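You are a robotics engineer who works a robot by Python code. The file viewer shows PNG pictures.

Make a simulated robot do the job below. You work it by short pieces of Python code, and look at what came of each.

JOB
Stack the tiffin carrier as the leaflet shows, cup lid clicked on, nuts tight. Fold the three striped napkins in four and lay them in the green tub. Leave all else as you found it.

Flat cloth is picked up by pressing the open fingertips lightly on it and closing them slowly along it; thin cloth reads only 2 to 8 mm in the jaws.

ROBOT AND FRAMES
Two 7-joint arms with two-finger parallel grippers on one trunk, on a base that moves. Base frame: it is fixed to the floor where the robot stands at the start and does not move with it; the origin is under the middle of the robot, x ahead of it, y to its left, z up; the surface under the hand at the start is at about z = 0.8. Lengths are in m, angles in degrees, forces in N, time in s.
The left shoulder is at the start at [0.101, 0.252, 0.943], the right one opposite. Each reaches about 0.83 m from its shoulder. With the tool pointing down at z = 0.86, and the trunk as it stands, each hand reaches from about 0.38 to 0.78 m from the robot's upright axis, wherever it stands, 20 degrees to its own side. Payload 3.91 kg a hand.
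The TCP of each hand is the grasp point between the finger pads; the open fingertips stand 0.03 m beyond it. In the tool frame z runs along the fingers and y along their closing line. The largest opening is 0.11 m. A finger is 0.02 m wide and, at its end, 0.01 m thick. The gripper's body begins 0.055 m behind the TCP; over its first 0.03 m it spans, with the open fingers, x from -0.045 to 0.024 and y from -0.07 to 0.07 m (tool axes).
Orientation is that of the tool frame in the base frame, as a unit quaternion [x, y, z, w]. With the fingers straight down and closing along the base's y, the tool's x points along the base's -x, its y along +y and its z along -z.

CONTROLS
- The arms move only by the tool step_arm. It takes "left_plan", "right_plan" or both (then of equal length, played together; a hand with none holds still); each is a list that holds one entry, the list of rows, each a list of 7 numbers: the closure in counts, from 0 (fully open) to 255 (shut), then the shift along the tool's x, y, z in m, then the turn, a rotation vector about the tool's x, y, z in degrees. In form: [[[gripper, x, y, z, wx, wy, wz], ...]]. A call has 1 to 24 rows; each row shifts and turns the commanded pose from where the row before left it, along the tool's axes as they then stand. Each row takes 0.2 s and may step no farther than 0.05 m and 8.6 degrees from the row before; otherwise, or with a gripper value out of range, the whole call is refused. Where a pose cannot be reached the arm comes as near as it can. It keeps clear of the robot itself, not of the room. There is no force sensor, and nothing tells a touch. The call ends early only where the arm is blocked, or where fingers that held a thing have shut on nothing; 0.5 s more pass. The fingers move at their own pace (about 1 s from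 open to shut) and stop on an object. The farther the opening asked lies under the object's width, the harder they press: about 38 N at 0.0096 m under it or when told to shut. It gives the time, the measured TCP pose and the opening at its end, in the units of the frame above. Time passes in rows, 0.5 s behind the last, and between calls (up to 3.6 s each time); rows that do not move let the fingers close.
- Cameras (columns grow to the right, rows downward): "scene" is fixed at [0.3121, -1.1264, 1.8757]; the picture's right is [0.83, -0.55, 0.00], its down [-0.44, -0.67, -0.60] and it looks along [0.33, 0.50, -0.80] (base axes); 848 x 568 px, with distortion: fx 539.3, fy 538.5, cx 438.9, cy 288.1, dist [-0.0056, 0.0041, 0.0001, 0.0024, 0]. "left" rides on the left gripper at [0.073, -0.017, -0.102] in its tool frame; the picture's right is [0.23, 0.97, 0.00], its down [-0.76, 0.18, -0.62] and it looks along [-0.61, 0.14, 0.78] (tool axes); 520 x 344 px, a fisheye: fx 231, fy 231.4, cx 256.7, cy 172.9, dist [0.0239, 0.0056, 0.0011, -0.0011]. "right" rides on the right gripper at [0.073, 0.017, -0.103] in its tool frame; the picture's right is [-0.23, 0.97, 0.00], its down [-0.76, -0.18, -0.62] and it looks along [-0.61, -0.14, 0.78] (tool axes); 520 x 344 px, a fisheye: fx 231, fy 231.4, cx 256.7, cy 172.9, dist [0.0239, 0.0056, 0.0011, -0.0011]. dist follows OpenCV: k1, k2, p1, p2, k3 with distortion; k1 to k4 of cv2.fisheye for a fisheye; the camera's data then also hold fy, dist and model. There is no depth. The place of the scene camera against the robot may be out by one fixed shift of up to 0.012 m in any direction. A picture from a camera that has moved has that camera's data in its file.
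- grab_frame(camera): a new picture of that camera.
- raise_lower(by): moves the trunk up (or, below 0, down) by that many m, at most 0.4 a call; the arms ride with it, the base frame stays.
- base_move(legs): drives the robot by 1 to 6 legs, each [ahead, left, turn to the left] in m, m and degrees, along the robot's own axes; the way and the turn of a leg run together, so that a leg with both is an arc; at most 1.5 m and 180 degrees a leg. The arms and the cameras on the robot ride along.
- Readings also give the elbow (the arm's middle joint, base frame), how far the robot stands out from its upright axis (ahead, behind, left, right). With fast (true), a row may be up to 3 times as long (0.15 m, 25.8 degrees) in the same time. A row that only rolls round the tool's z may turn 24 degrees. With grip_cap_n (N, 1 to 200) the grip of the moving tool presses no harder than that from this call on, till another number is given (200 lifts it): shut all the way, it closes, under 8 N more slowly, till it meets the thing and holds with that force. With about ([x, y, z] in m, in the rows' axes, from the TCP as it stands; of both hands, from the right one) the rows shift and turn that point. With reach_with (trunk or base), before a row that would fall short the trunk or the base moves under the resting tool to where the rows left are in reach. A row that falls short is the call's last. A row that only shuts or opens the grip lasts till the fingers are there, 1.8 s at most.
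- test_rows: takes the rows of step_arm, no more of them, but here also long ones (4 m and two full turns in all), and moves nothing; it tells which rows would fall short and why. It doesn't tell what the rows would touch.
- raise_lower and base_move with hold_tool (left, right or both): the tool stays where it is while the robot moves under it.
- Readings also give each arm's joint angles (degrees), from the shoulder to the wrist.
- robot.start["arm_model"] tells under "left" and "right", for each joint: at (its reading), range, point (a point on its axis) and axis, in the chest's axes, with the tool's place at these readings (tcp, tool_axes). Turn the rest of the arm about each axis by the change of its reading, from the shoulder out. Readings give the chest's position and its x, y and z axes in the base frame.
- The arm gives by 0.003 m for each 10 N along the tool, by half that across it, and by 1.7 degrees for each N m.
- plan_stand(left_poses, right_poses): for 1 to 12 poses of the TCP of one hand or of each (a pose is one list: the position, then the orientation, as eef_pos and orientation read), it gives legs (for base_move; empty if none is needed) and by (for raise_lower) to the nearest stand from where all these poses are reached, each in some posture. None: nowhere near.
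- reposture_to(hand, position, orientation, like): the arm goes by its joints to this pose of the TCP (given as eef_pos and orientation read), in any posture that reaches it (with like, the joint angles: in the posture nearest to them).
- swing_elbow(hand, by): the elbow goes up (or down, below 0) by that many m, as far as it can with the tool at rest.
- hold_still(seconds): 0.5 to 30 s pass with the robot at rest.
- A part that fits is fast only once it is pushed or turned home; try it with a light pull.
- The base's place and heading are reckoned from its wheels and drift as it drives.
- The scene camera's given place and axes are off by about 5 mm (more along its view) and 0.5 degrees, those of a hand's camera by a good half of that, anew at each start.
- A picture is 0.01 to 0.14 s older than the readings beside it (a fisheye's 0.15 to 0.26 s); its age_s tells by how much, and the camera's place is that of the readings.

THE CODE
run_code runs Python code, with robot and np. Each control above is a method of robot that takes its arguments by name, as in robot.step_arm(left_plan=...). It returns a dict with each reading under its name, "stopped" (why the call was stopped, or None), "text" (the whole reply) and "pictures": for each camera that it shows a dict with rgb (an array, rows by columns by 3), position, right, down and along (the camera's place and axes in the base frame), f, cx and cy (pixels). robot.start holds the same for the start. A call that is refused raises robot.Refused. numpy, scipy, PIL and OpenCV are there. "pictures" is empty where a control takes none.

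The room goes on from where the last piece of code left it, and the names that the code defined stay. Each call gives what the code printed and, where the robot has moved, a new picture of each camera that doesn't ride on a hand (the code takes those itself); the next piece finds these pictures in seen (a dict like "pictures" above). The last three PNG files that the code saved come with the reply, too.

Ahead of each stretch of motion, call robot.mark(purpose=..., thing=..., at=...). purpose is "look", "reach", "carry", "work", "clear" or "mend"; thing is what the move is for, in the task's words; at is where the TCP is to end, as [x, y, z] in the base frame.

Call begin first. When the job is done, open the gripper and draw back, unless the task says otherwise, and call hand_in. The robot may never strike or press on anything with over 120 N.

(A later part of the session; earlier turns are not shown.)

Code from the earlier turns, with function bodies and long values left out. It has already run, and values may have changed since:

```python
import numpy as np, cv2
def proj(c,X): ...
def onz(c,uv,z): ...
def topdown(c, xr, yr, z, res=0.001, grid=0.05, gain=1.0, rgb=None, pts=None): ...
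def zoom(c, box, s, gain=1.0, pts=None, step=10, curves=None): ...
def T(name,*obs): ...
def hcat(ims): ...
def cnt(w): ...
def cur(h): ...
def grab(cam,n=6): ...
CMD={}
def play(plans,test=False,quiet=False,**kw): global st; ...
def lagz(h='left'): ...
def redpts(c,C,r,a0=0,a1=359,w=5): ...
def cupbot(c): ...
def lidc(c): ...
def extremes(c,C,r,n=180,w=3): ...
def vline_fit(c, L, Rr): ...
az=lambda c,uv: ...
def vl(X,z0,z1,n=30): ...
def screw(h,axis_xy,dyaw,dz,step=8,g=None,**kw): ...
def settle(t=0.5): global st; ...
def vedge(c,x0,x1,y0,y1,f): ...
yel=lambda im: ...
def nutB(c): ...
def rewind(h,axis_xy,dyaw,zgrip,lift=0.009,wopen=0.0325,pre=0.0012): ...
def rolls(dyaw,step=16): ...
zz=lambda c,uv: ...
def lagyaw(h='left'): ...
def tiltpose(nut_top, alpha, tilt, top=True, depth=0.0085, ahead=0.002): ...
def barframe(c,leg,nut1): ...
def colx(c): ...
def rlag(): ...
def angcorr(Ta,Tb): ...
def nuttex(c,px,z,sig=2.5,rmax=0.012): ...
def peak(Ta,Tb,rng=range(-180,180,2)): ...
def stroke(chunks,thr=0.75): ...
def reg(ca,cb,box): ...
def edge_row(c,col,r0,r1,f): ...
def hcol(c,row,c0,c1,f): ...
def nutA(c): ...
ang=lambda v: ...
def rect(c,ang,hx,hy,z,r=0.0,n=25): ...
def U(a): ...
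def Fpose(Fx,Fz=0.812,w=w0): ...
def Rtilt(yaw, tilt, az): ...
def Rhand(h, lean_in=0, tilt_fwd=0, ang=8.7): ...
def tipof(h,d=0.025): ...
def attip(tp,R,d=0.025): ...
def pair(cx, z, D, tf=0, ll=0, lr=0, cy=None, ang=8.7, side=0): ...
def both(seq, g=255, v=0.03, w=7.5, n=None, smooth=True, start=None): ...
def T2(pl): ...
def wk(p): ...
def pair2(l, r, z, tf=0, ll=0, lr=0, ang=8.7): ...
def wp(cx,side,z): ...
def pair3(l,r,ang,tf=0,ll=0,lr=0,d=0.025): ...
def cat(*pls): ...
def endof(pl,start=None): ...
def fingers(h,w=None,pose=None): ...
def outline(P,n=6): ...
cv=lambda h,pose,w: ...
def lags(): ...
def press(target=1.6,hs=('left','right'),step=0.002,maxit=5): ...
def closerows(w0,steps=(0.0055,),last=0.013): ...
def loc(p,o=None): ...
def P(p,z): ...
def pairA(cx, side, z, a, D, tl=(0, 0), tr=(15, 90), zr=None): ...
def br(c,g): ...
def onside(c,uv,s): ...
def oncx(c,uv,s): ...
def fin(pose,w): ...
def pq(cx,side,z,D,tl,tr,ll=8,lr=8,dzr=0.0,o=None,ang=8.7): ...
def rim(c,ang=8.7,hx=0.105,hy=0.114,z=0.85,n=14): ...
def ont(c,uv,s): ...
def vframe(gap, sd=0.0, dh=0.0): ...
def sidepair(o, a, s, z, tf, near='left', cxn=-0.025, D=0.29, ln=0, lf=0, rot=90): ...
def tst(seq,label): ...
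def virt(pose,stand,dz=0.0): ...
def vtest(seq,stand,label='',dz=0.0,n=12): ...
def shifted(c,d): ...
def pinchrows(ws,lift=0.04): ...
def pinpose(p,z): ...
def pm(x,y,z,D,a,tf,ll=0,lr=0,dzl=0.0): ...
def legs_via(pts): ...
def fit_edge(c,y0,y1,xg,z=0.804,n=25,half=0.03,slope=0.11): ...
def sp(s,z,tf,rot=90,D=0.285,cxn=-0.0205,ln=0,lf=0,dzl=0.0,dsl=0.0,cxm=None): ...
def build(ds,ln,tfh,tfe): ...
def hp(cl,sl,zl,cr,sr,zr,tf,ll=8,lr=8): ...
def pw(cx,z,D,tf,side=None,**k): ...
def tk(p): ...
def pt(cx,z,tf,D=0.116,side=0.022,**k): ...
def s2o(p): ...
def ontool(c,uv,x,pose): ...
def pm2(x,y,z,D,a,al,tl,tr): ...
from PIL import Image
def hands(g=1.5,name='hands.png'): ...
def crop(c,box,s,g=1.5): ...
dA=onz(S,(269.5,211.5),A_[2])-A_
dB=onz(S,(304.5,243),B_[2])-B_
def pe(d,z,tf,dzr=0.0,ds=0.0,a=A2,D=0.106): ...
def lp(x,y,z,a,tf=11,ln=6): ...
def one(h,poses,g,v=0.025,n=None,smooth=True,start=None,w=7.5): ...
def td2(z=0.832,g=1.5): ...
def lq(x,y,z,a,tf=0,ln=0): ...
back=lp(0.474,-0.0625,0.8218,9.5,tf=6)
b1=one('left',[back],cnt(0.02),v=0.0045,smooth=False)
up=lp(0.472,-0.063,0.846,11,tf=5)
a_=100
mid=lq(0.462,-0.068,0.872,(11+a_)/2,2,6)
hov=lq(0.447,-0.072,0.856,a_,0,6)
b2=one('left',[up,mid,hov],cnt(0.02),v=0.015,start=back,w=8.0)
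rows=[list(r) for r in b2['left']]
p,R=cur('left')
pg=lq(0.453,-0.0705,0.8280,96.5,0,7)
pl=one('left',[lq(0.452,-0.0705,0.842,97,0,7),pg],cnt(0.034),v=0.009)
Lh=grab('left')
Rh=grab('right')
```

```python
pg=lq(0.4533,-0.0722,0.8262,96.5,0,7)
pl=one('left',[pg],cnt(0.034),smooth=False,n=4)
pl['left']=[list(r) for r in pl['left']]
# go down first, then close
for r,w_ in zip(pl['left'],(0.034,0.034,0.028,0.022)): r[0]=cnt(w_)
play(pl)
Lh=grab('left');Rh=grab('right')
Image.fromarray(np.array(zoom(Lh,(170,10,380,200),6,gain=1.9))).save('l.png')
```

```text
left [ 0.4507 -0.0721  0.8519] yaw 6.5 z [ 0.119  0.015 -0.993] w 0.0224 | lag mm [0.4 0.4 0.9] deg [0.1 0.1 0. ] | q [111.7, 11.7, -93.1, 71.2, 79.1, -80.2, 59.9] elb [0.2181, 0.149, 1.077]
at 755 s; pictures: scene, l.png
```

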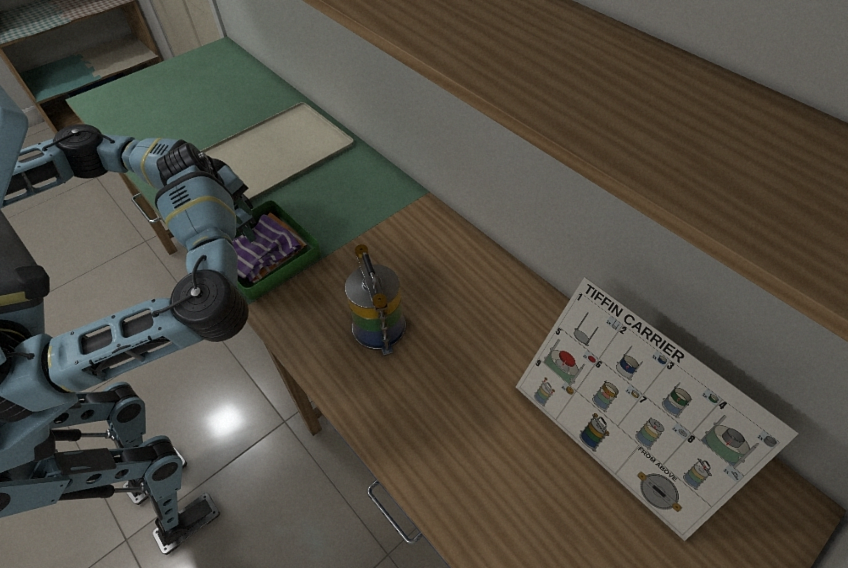

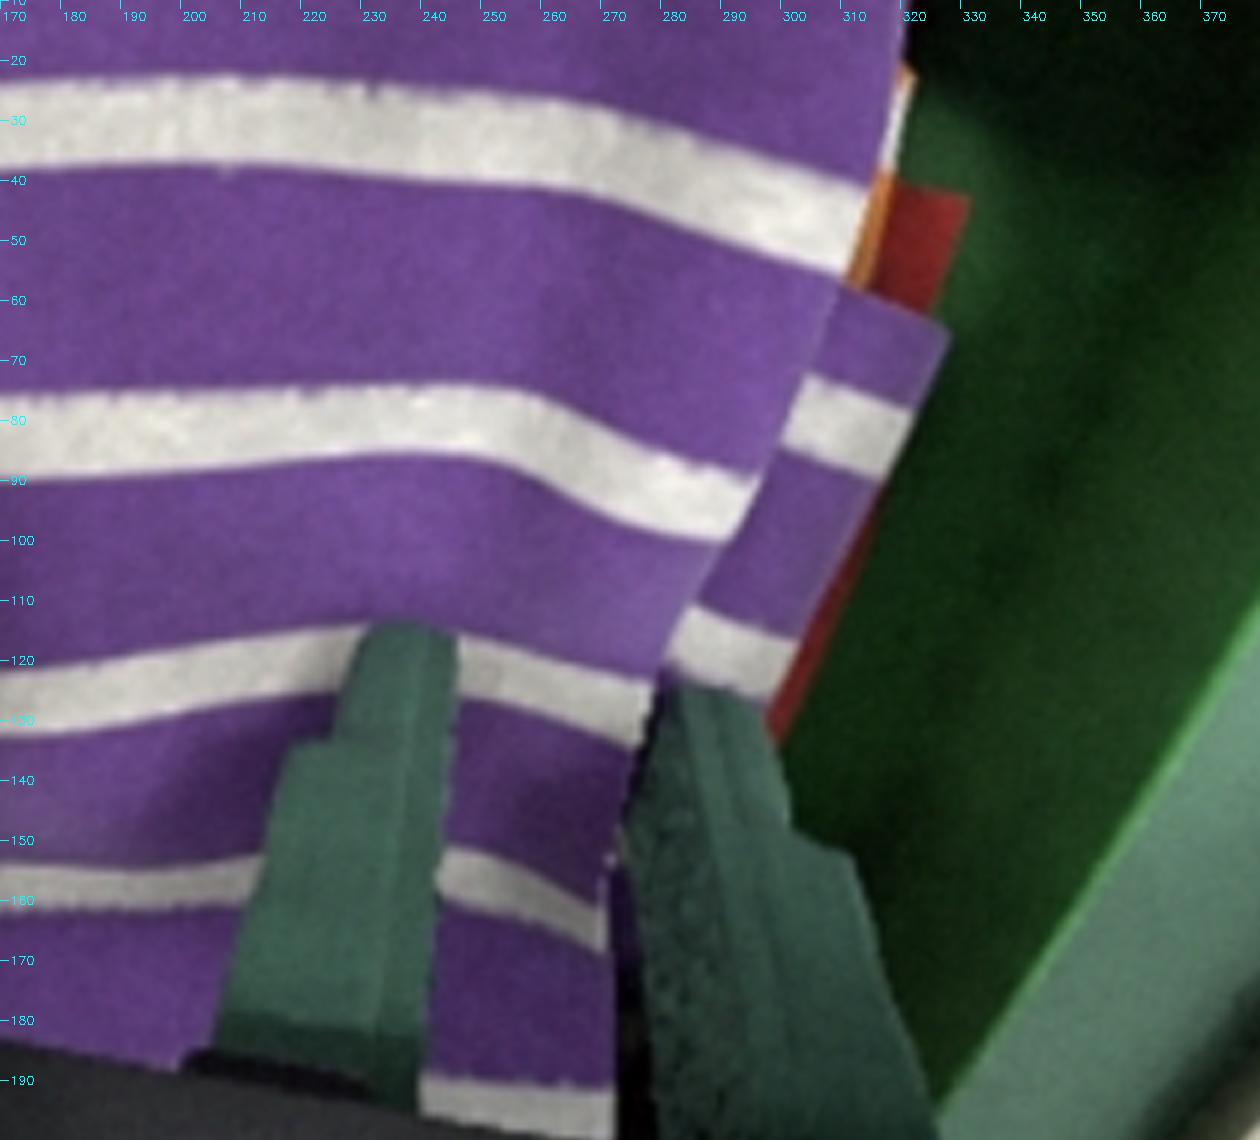

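```python
pg=lq(0.454,-0.0785,0.8262,96.5,0,7)
pl=one('left',[pg],cnt(0.034),smooth=False,n=3)
pl['left']=[list(r) for r in pl['left']]
for r,g_ in zip(pl['left'],(cnt(0.017),cnt(0.0125),255)): r[0]=g_
pl['left'].append([255,0,0,0,0,0,0])
play(pl)
Lh=grab('left');Rh=grab('right')
Image.fromarray(np.array(zoom(Lh,(170,10,380,200),6,gain=1.9))).save('l.png')
```

```text
left [ 0.4516 -0.0783  0.8519] yaw 6.5 z [ 0.119  0.013 -0.993] w 0.0015 | lag mm [0.6 0.5 0.9] deg [-0.1  0.1  0. ] | q [111.6, 10.7, -93.0, 70.3, 79.0, -80.3, 60.0] elb [0.2189, 0.1429, 1.0759]
at 757 s; pictures: scene, l.png
```

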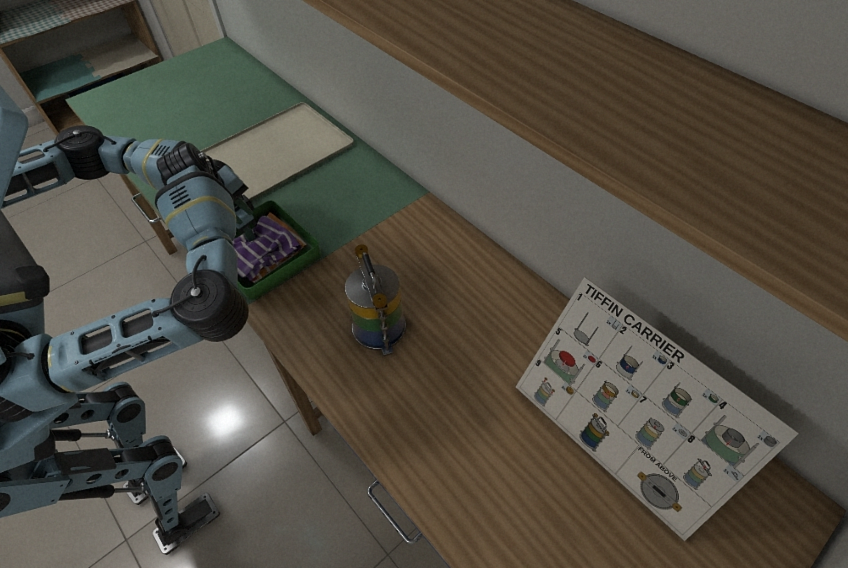

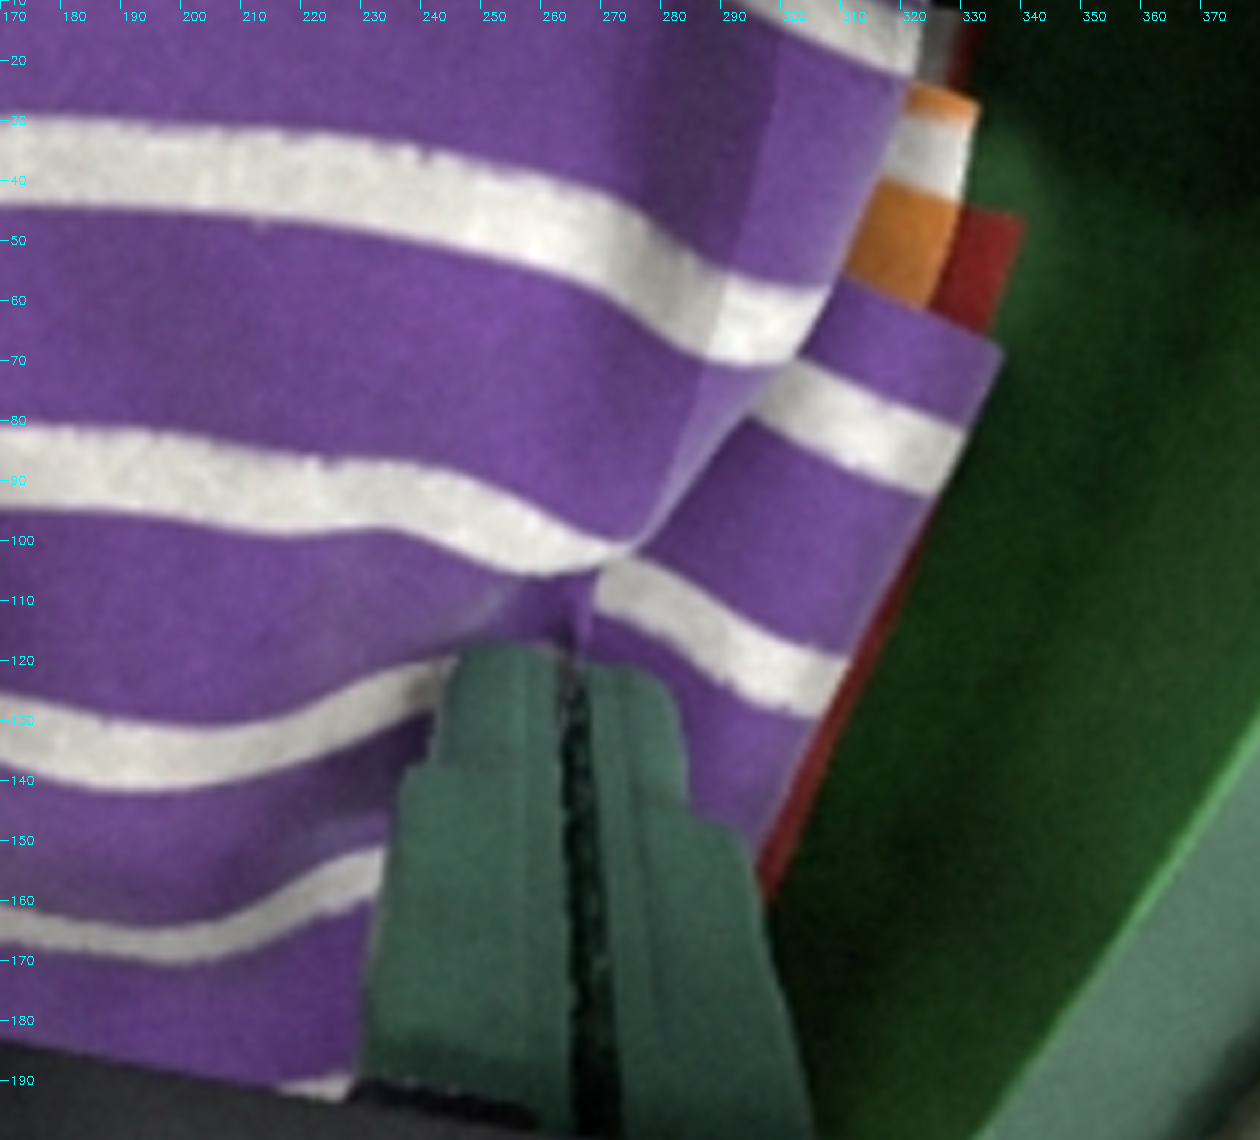

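```python
ps=[lq(0.458,-0.073,0.843,96,0,7),lq(0.474,-0.061,0.855,94,0,5),lq(0.490,-0.052,0.857,93,0,3)]
pl=one('left',ps,255,v=0.010)
play(pl)
Lh=grab('left');Rh=grab('right');S=grab('scene');hands()
Image.fromarray(np.array(zoom(Rh,(210,20,375,160),7,gain=1.9))).save('r.png')
Image.fromarray(np.array(zoom(S,(225,195,325,295),9,gain=2.3))).save('s.png')
```

```text
left [ 0.4891 -0.0521  0.8824] yaw 3.1 z [ 0.056  0.004 -0.998] w 0.0015 | lag mm [ 0.4 -0.   0.4] deg [ 0.  -0.2  0.1] | q [113.6, 7.1, -89.6, 54.8, 84.0, -84.7, 43.5] elb [0.2248, 0.123, 1.0902]
at 759 s; pictures: scene, hands.png, r.png, s.png
```

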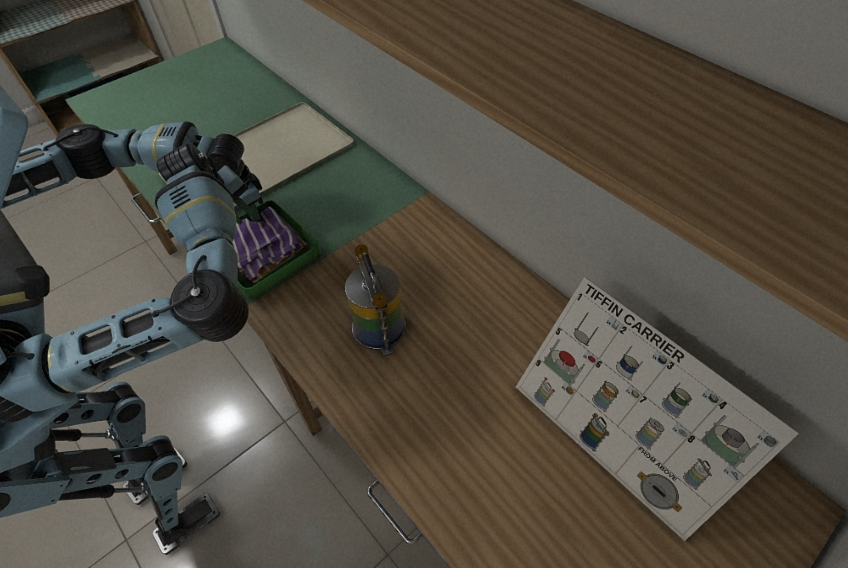

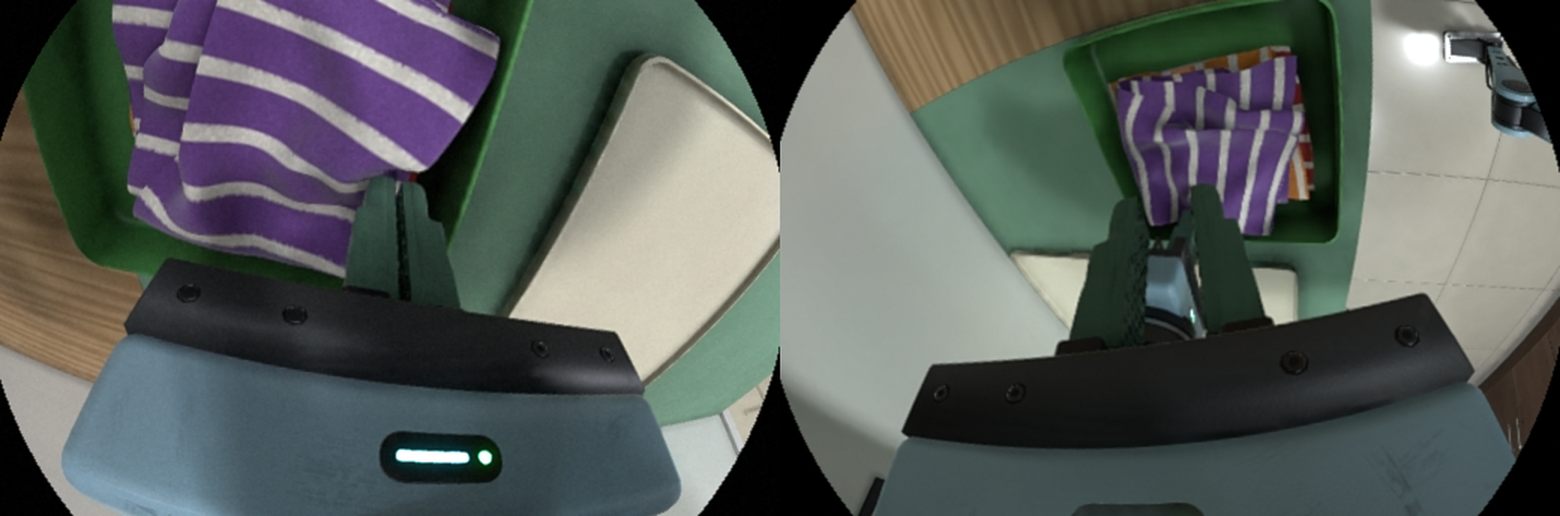

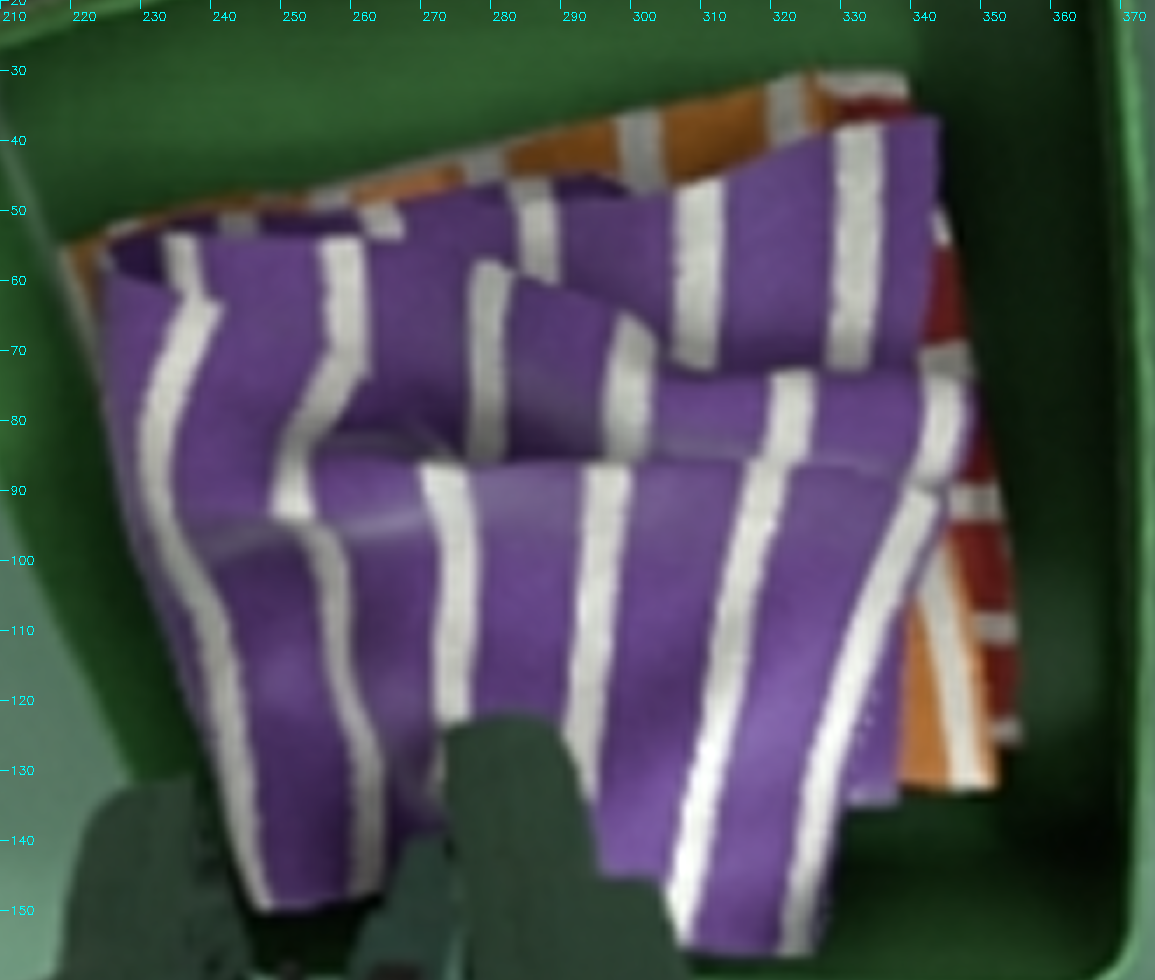

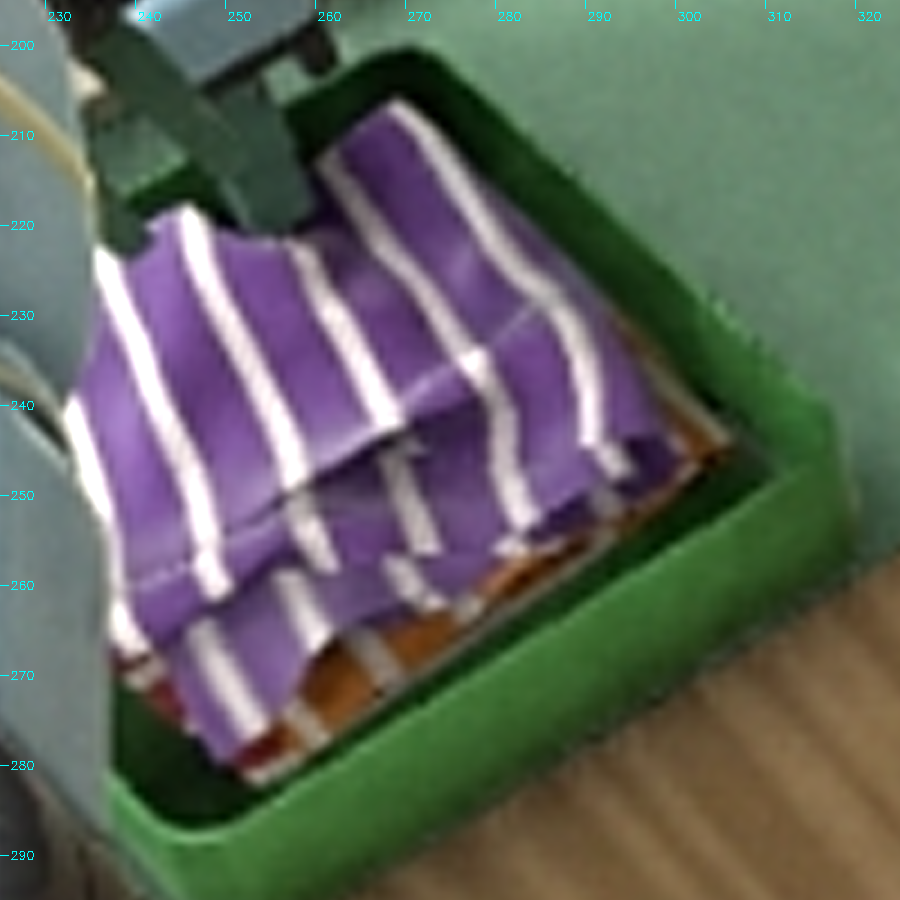

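```python
S2=dict(S); S2['position']=np.array(S['position'])-(dA+dB)/2
Lh=grab('left',10);Rh=grab('right',10)
Image.fromarray(np.array(zoom(Lh,(60,0,350,200),5,gain=1.9))).save('l.png')
td2(0.83)
for nm,a_,b_ in [('s1 edge',(240,268),(345,73)),('s2 edge',(250,261.5),(323.5,73)),('s3 edge',(261.5,258.5),(301,66)),('s4 edge',(273,256.5),(280,57)),('s5 edge',(283.5,253),(259,53.5)),('s2 ridge',(247.5,257),(320,86)),('s3 ridge',(257.5,249),(296.5,86.5)),('s4 ridge',(269,242),(273.5,86)),('s6 left',(269,206.5),(248,149.5)),('s2 left',(236.5,223),(307,155.5))]:
    T(nm,(S2,a_),(Rh,b_))
```

```text
s1 edge [ 0.389  -0.157   0.8129] [array([-0.3,  0.1]), array([-0.7, -0.1])]
s2 edge [ 0.4171 -0.1591  0.8215] [array([-0.5,  0.3]), array([-1.2,  0. ])]
s3 edge [ 0.4451 -0.1691  0.8244] [array([-0.5,  0.4]), array([-1.3,  0.3])]
s4 edge [ 0.4712 -0.1822  0.8268] [array([-0.7,  0.8]), array([-1.9,  0.8])]
s5 edge [ 0.4978 -0.1883  0.8284] [array([-0.7,  1. ]), array([-2.1,  1.2])]
s2 ridge [ 0.4198 -0.1393  0.8199] [array([ 0.3, -0.2]), array([ 0.6, -0. ])]
s3 ridge [ 0.4486 -0.1476  0.84  ] [array([-0.1,  0.1]), array([-0.1,  0. ])]
s4 ridge [ 0.4793 -0.1495  0.8461] [array([-0.6,  0.9]), array([-1.9,  1.1])]
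s6 left [ 0.5284 -0.048   0.8632] [array([0.2, 0.8]), array([-0.4,  1.3])]
s2 left [ 0.4374 -0.0339  0.8453] [array([ 0.1, -0.5]), array([ 0.6, -0.7])]
at 759 s; pictures: l.png, td.png
```

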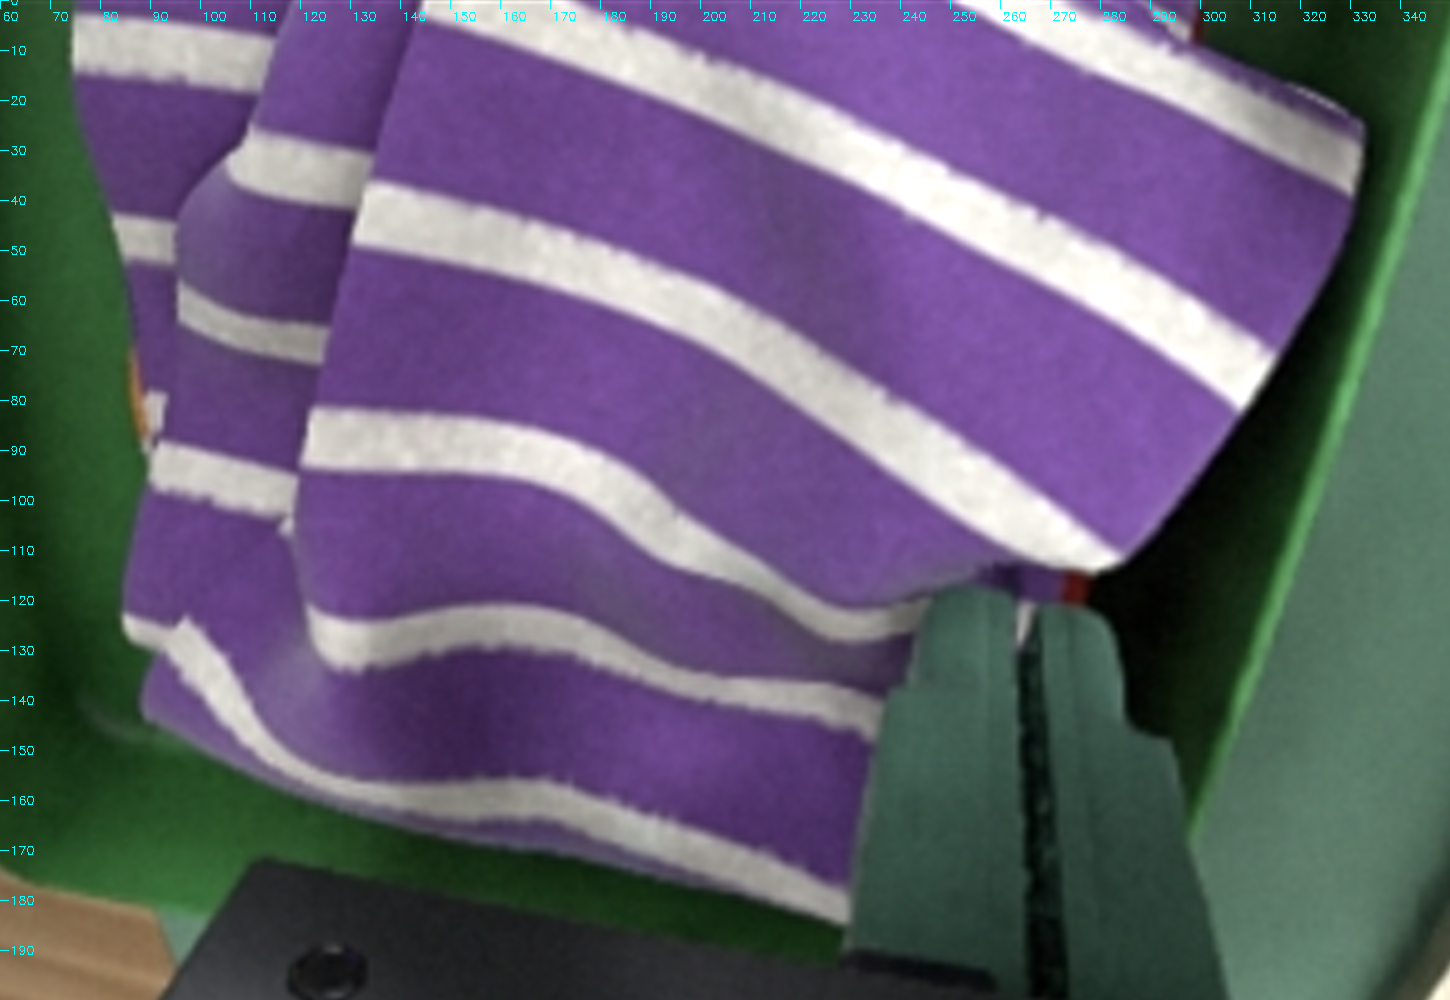

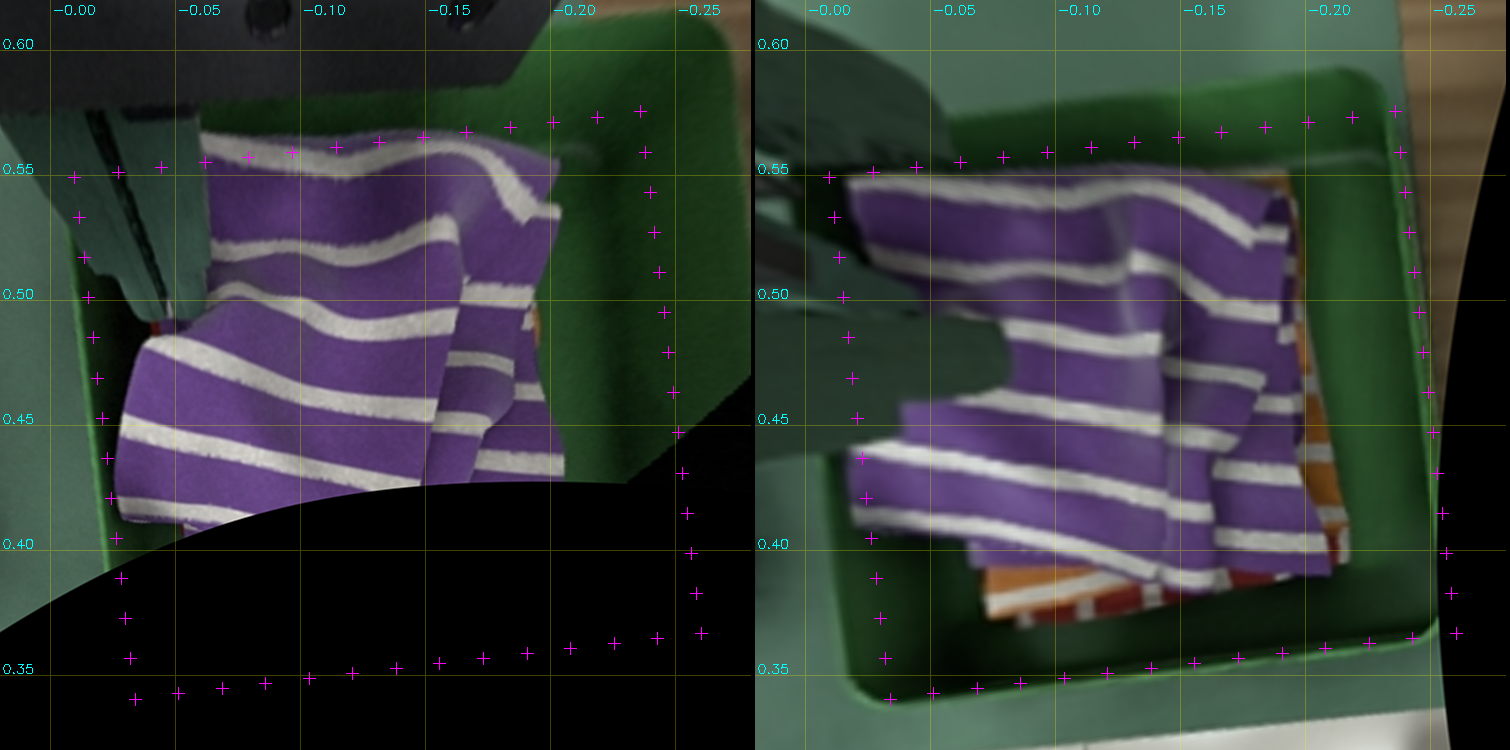

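```python
dn=lq(0.486,-0.058,0.839,101,0,4)
c1=one('left',[dn],255,v=0.007)
rel=lq(0.486,-0.055,0.840,101,0,4)
c2=one('left',[rel],cnt(0.018),smooth=False,n=2,start=dn)
OF=np.array([0.523,-0.120,0.80]); AF=3.0
def pf(d,z,tf,ds=0.0,D=0.104,dzr=0.0,a=None): return pq(d,ds,z,D,tf,tf,o=OF,ang=AF if a is None else a,dzr=dzr)
hv=pf(0,0.085,10)
st0={'left':rel,'right':CMD['right']}
r_mid=attip(np.array([0.47,-0.192,0.965]),Rhand('right',8,15,3))
sq=[{'left':lq(0.487,-0.055,0.868,95,0,4),'right':attip(np.array([0.442,-0.194,0.999]),Rhand('right',8,19,3))},
    {'left':lq(0.50,-0.058,0.895,45,5,6),'right':r_mid},hv]
c3=both(sq,g=cnt(0.018),v=0.02,start=st0,w=8.0)
for h in c3:
    c3[h]=[list(r) for r in c3[h]]
    for i,r in enumerate(c3[h]):
        if i>=4: r[0]=cnt(0.04)
pl={'left':list(c1['left'])+list(c2['left'])+c3['left'],'right':[[cnt(0.02),0,0,0,0,0,0]]*(len(c1['left'])+2)+c3['right']}
print(len(pl['left']),T2(pl))
```

```text
22 rows: every row is in reach
22 True
at 759 s; pictures: scene
```

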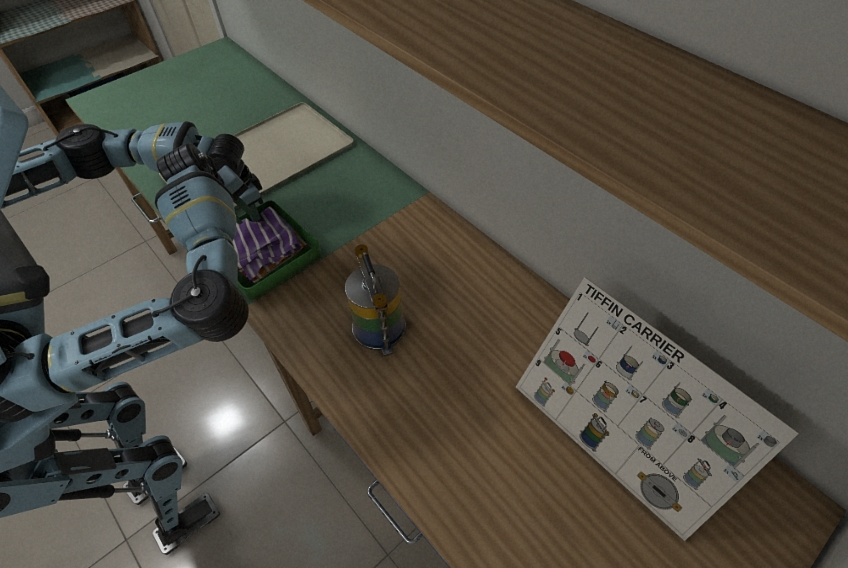

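```python
robot.mark(purpose='mend',thing='purple striped napkin',at=[float(x) for x in hv['left'][0]])
play(pl)
Lh=grab('left');Rh=grab('right');S=grab('scene');hands()
td2(0.835)
Image.fromarray(np.array(zoom(S,(225,195,325,295),9,gain=2.3))).save('s.png')
```

```text
left [ 0.5159 -0.0642  0.9101] yaw -88.5 z [ 0.18  -0.129 -0.975] w 0.0395 | lag mm [0.1 0.6 0.7] deg [ 0.1 -0.  -0.1] | q [115.6, 8.4, -88.6, 54.9, 86.5, -76.5, -48.8] elb [0.224, 0.13, 1.1019]
right [ 0.5221 -0.1756  0.9092] yaw 94.3 z [ 0.16   0.147 -0.976] w 0.0399 | lag mm [ 0.5  0.  -0.2] deg [-0.   0.3 -0. ] | q [114.1, 14.4, -86.3, 63.1, 82.1, -78.3, -37.2] elb [0.296, -0.4421, 1.095]
at 764 s; pictures: scene, hands.png, td.png, s.png
```

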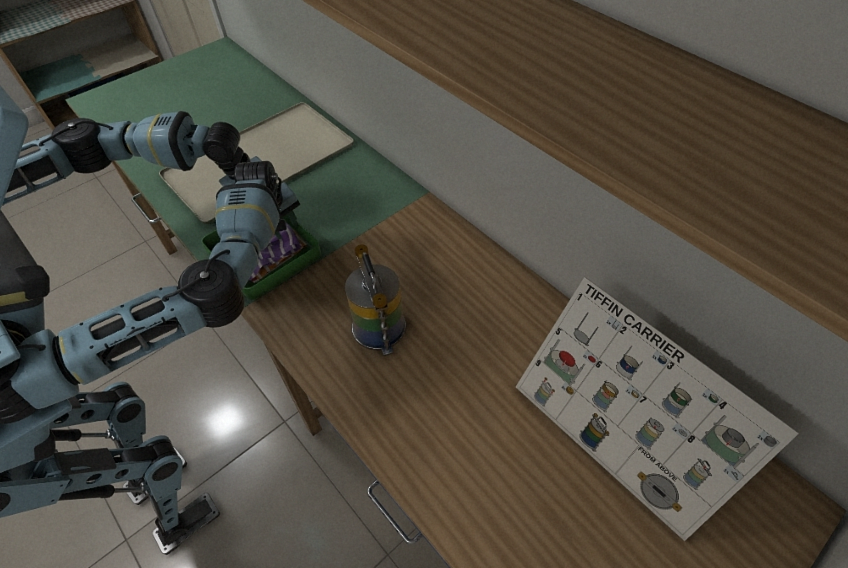

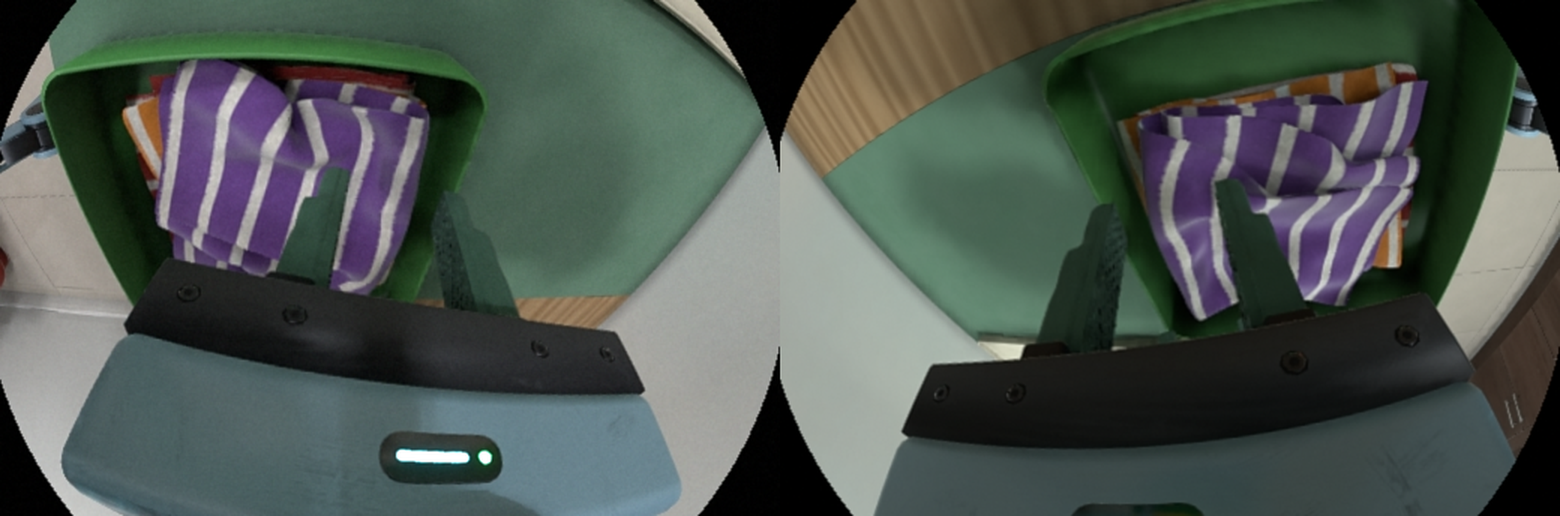

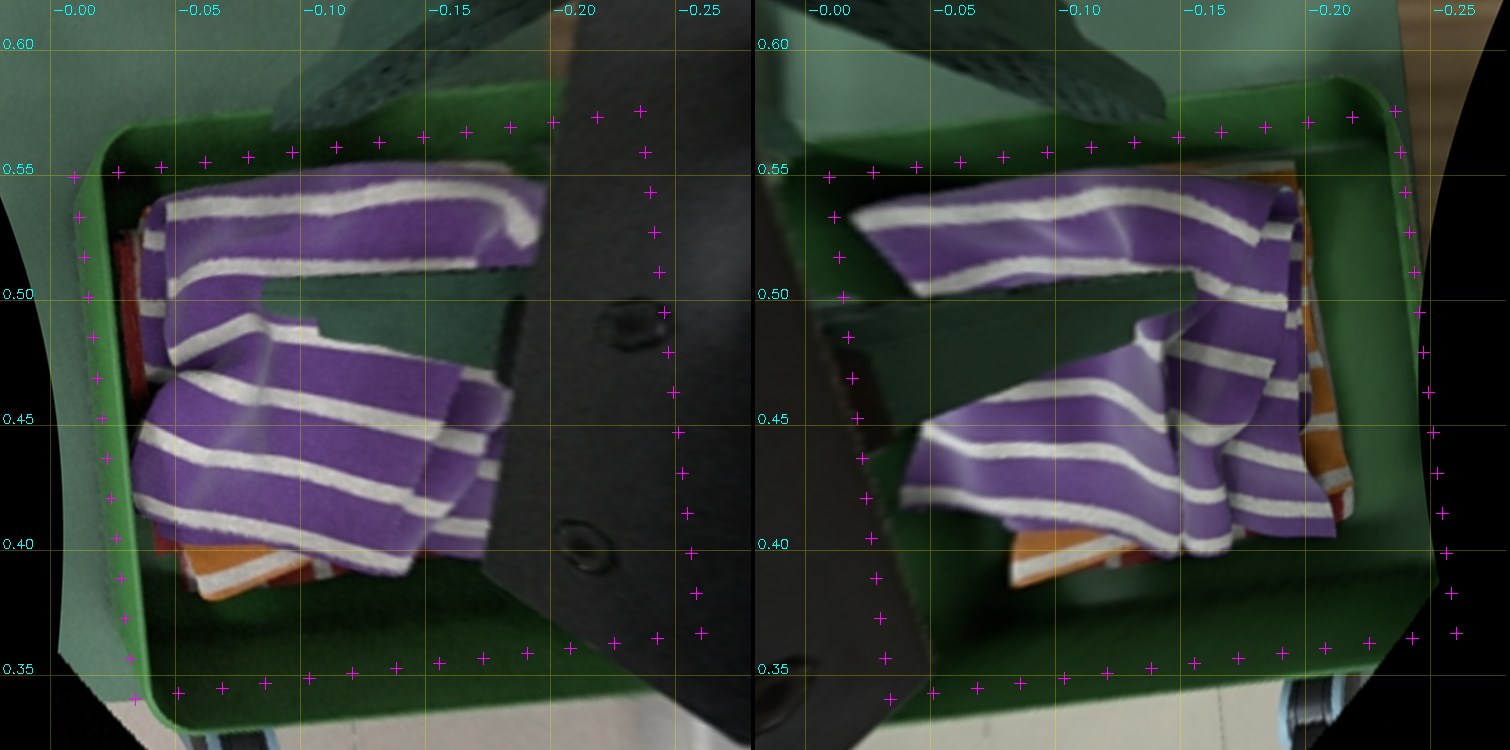

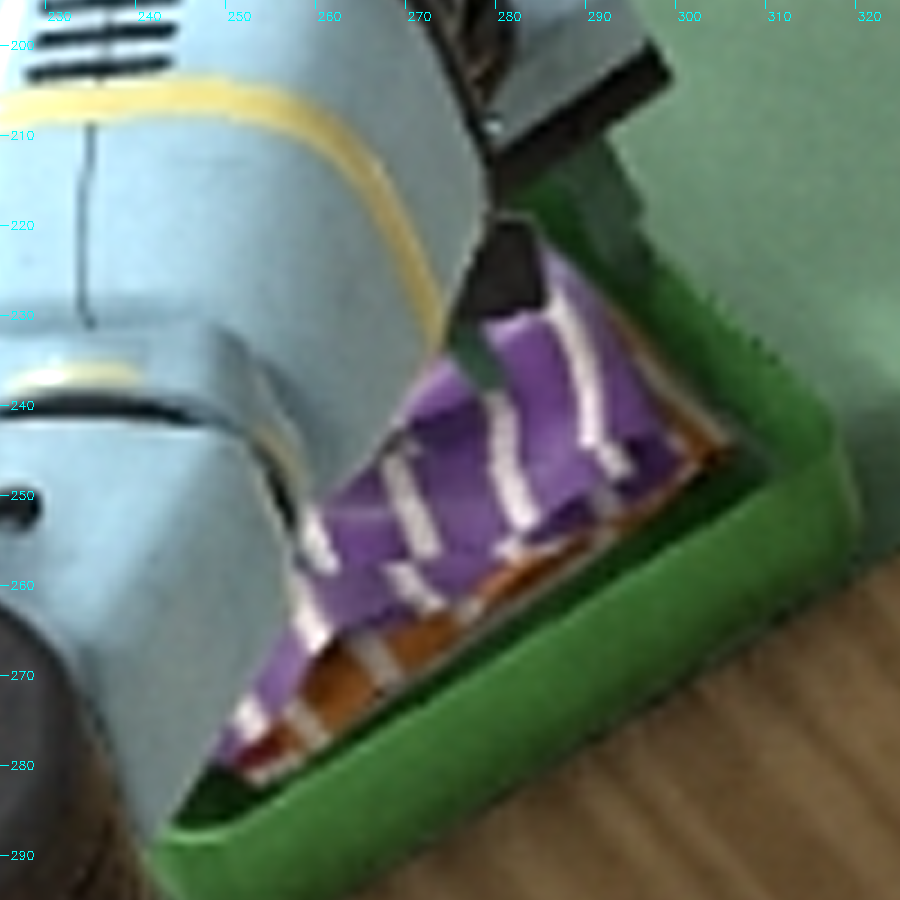

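```python
Lh=grab('left',10);Rh=grab('right',10)
ims=[np.array(topdown(c,(0.49,0.60),(-0.25,0.0),0.853,res=0.0002,grid=0.01,gain=1.9)) for c in (Lh,Rh)]
Image.fromarray(np.concatenate(ims,0)).save('td.png')
Image.fromarray(hcat([np.array(zoom(Lh,(200,30,330,210),5,gain=1.9)),np.array(zoom(Rh,(190,50,330,230),5,gain=1.9))])).save('z.png')
```

```text
at 764 s; pictures: td.png, z.png
```

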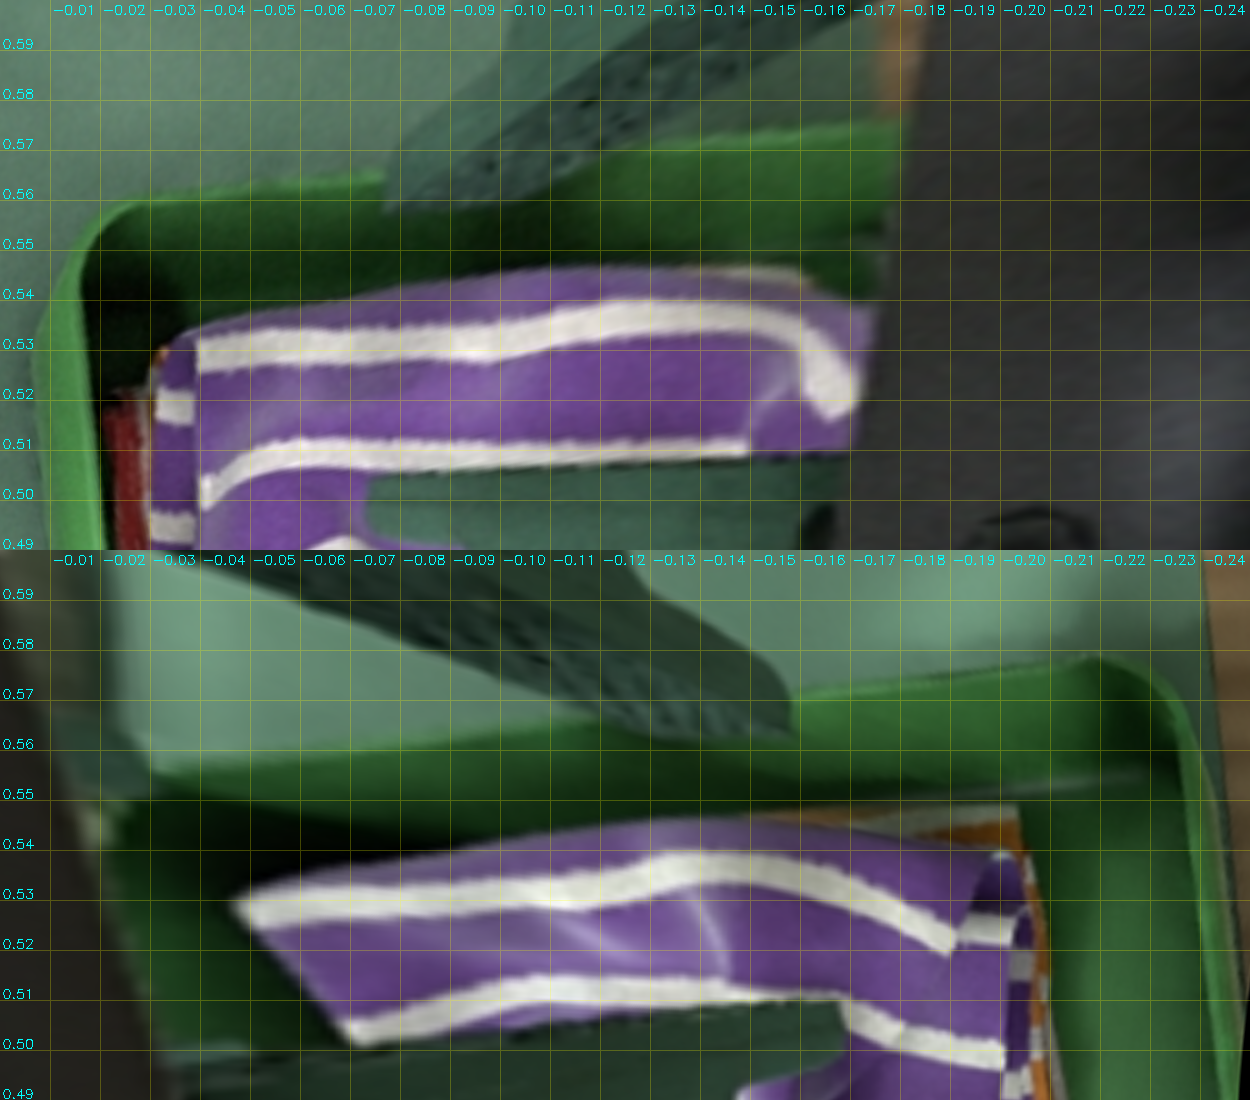

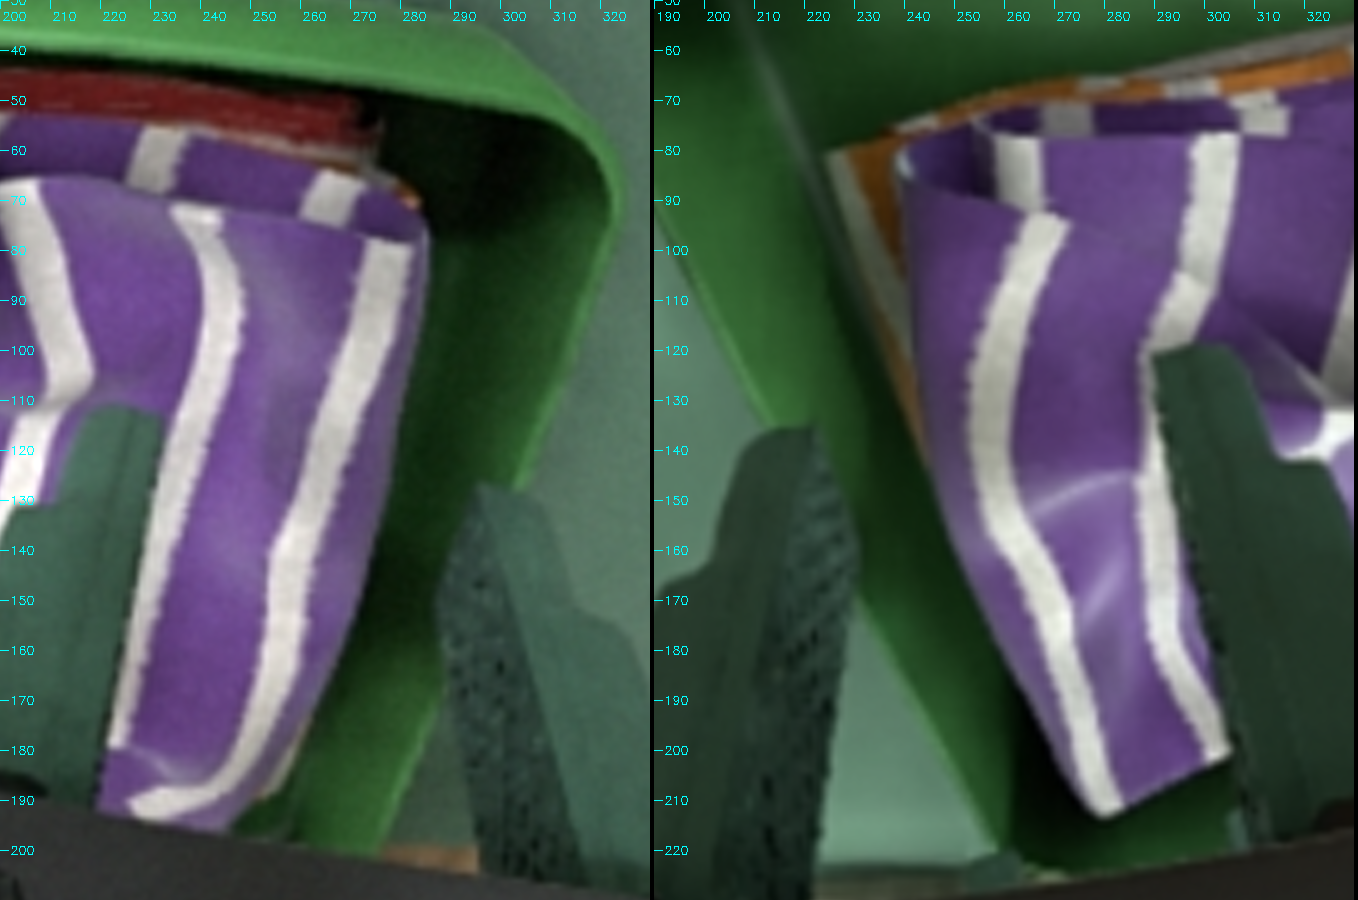

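```python
OF=np.array([0.5243,-0.115,0.80]); AF=2.6
g1=pf(0,0.036,5,D=0.102,dzr=-0.0047)
pl=both([pf(0.0005,0.064,6,D=0.102,dzr=-0.002),g1],g=cnt(0.04),v=0.011)
play(pl)
Lh=grab('left');Rh=grab('right')
def zz(g=1.9):
    Image.fromarray(hcat([np.array(zoom(Lh,(180,20,330,190),5,gain=g)),np.array(zoom(Rh,(190,30,340,200),5,gain=g))])).save('z.png')
zz()
```

```text
left [ 0.5202 -0.0602  0.8612] yaw -88.2 z [ 0.094 -0.138 -0.986] w 0.0395 | lag mm [0.5 0.5 0.5] deg [-0.1 -0.1 -0.1] | q [111.0, 3.4, -87.8, 42.6, 87.6, -76.9, -56.7] elb [0.226, 0.1009, 1.0751]
right [ 0.5249 -0.1695  0.856 ] yaw 93.3 z [ 0.077  0.142 -0.987] w 0.0399 | lag mm [0.3 0.  0. ] deg [-0.1  0.2  0.1] | q [109.3, 9.4, -85.9, 52.3, 83.0, -77.5, -42.8] elb [0.292, -0.413, 1.0669]
at 765 s; pictures: scene, z.png
```

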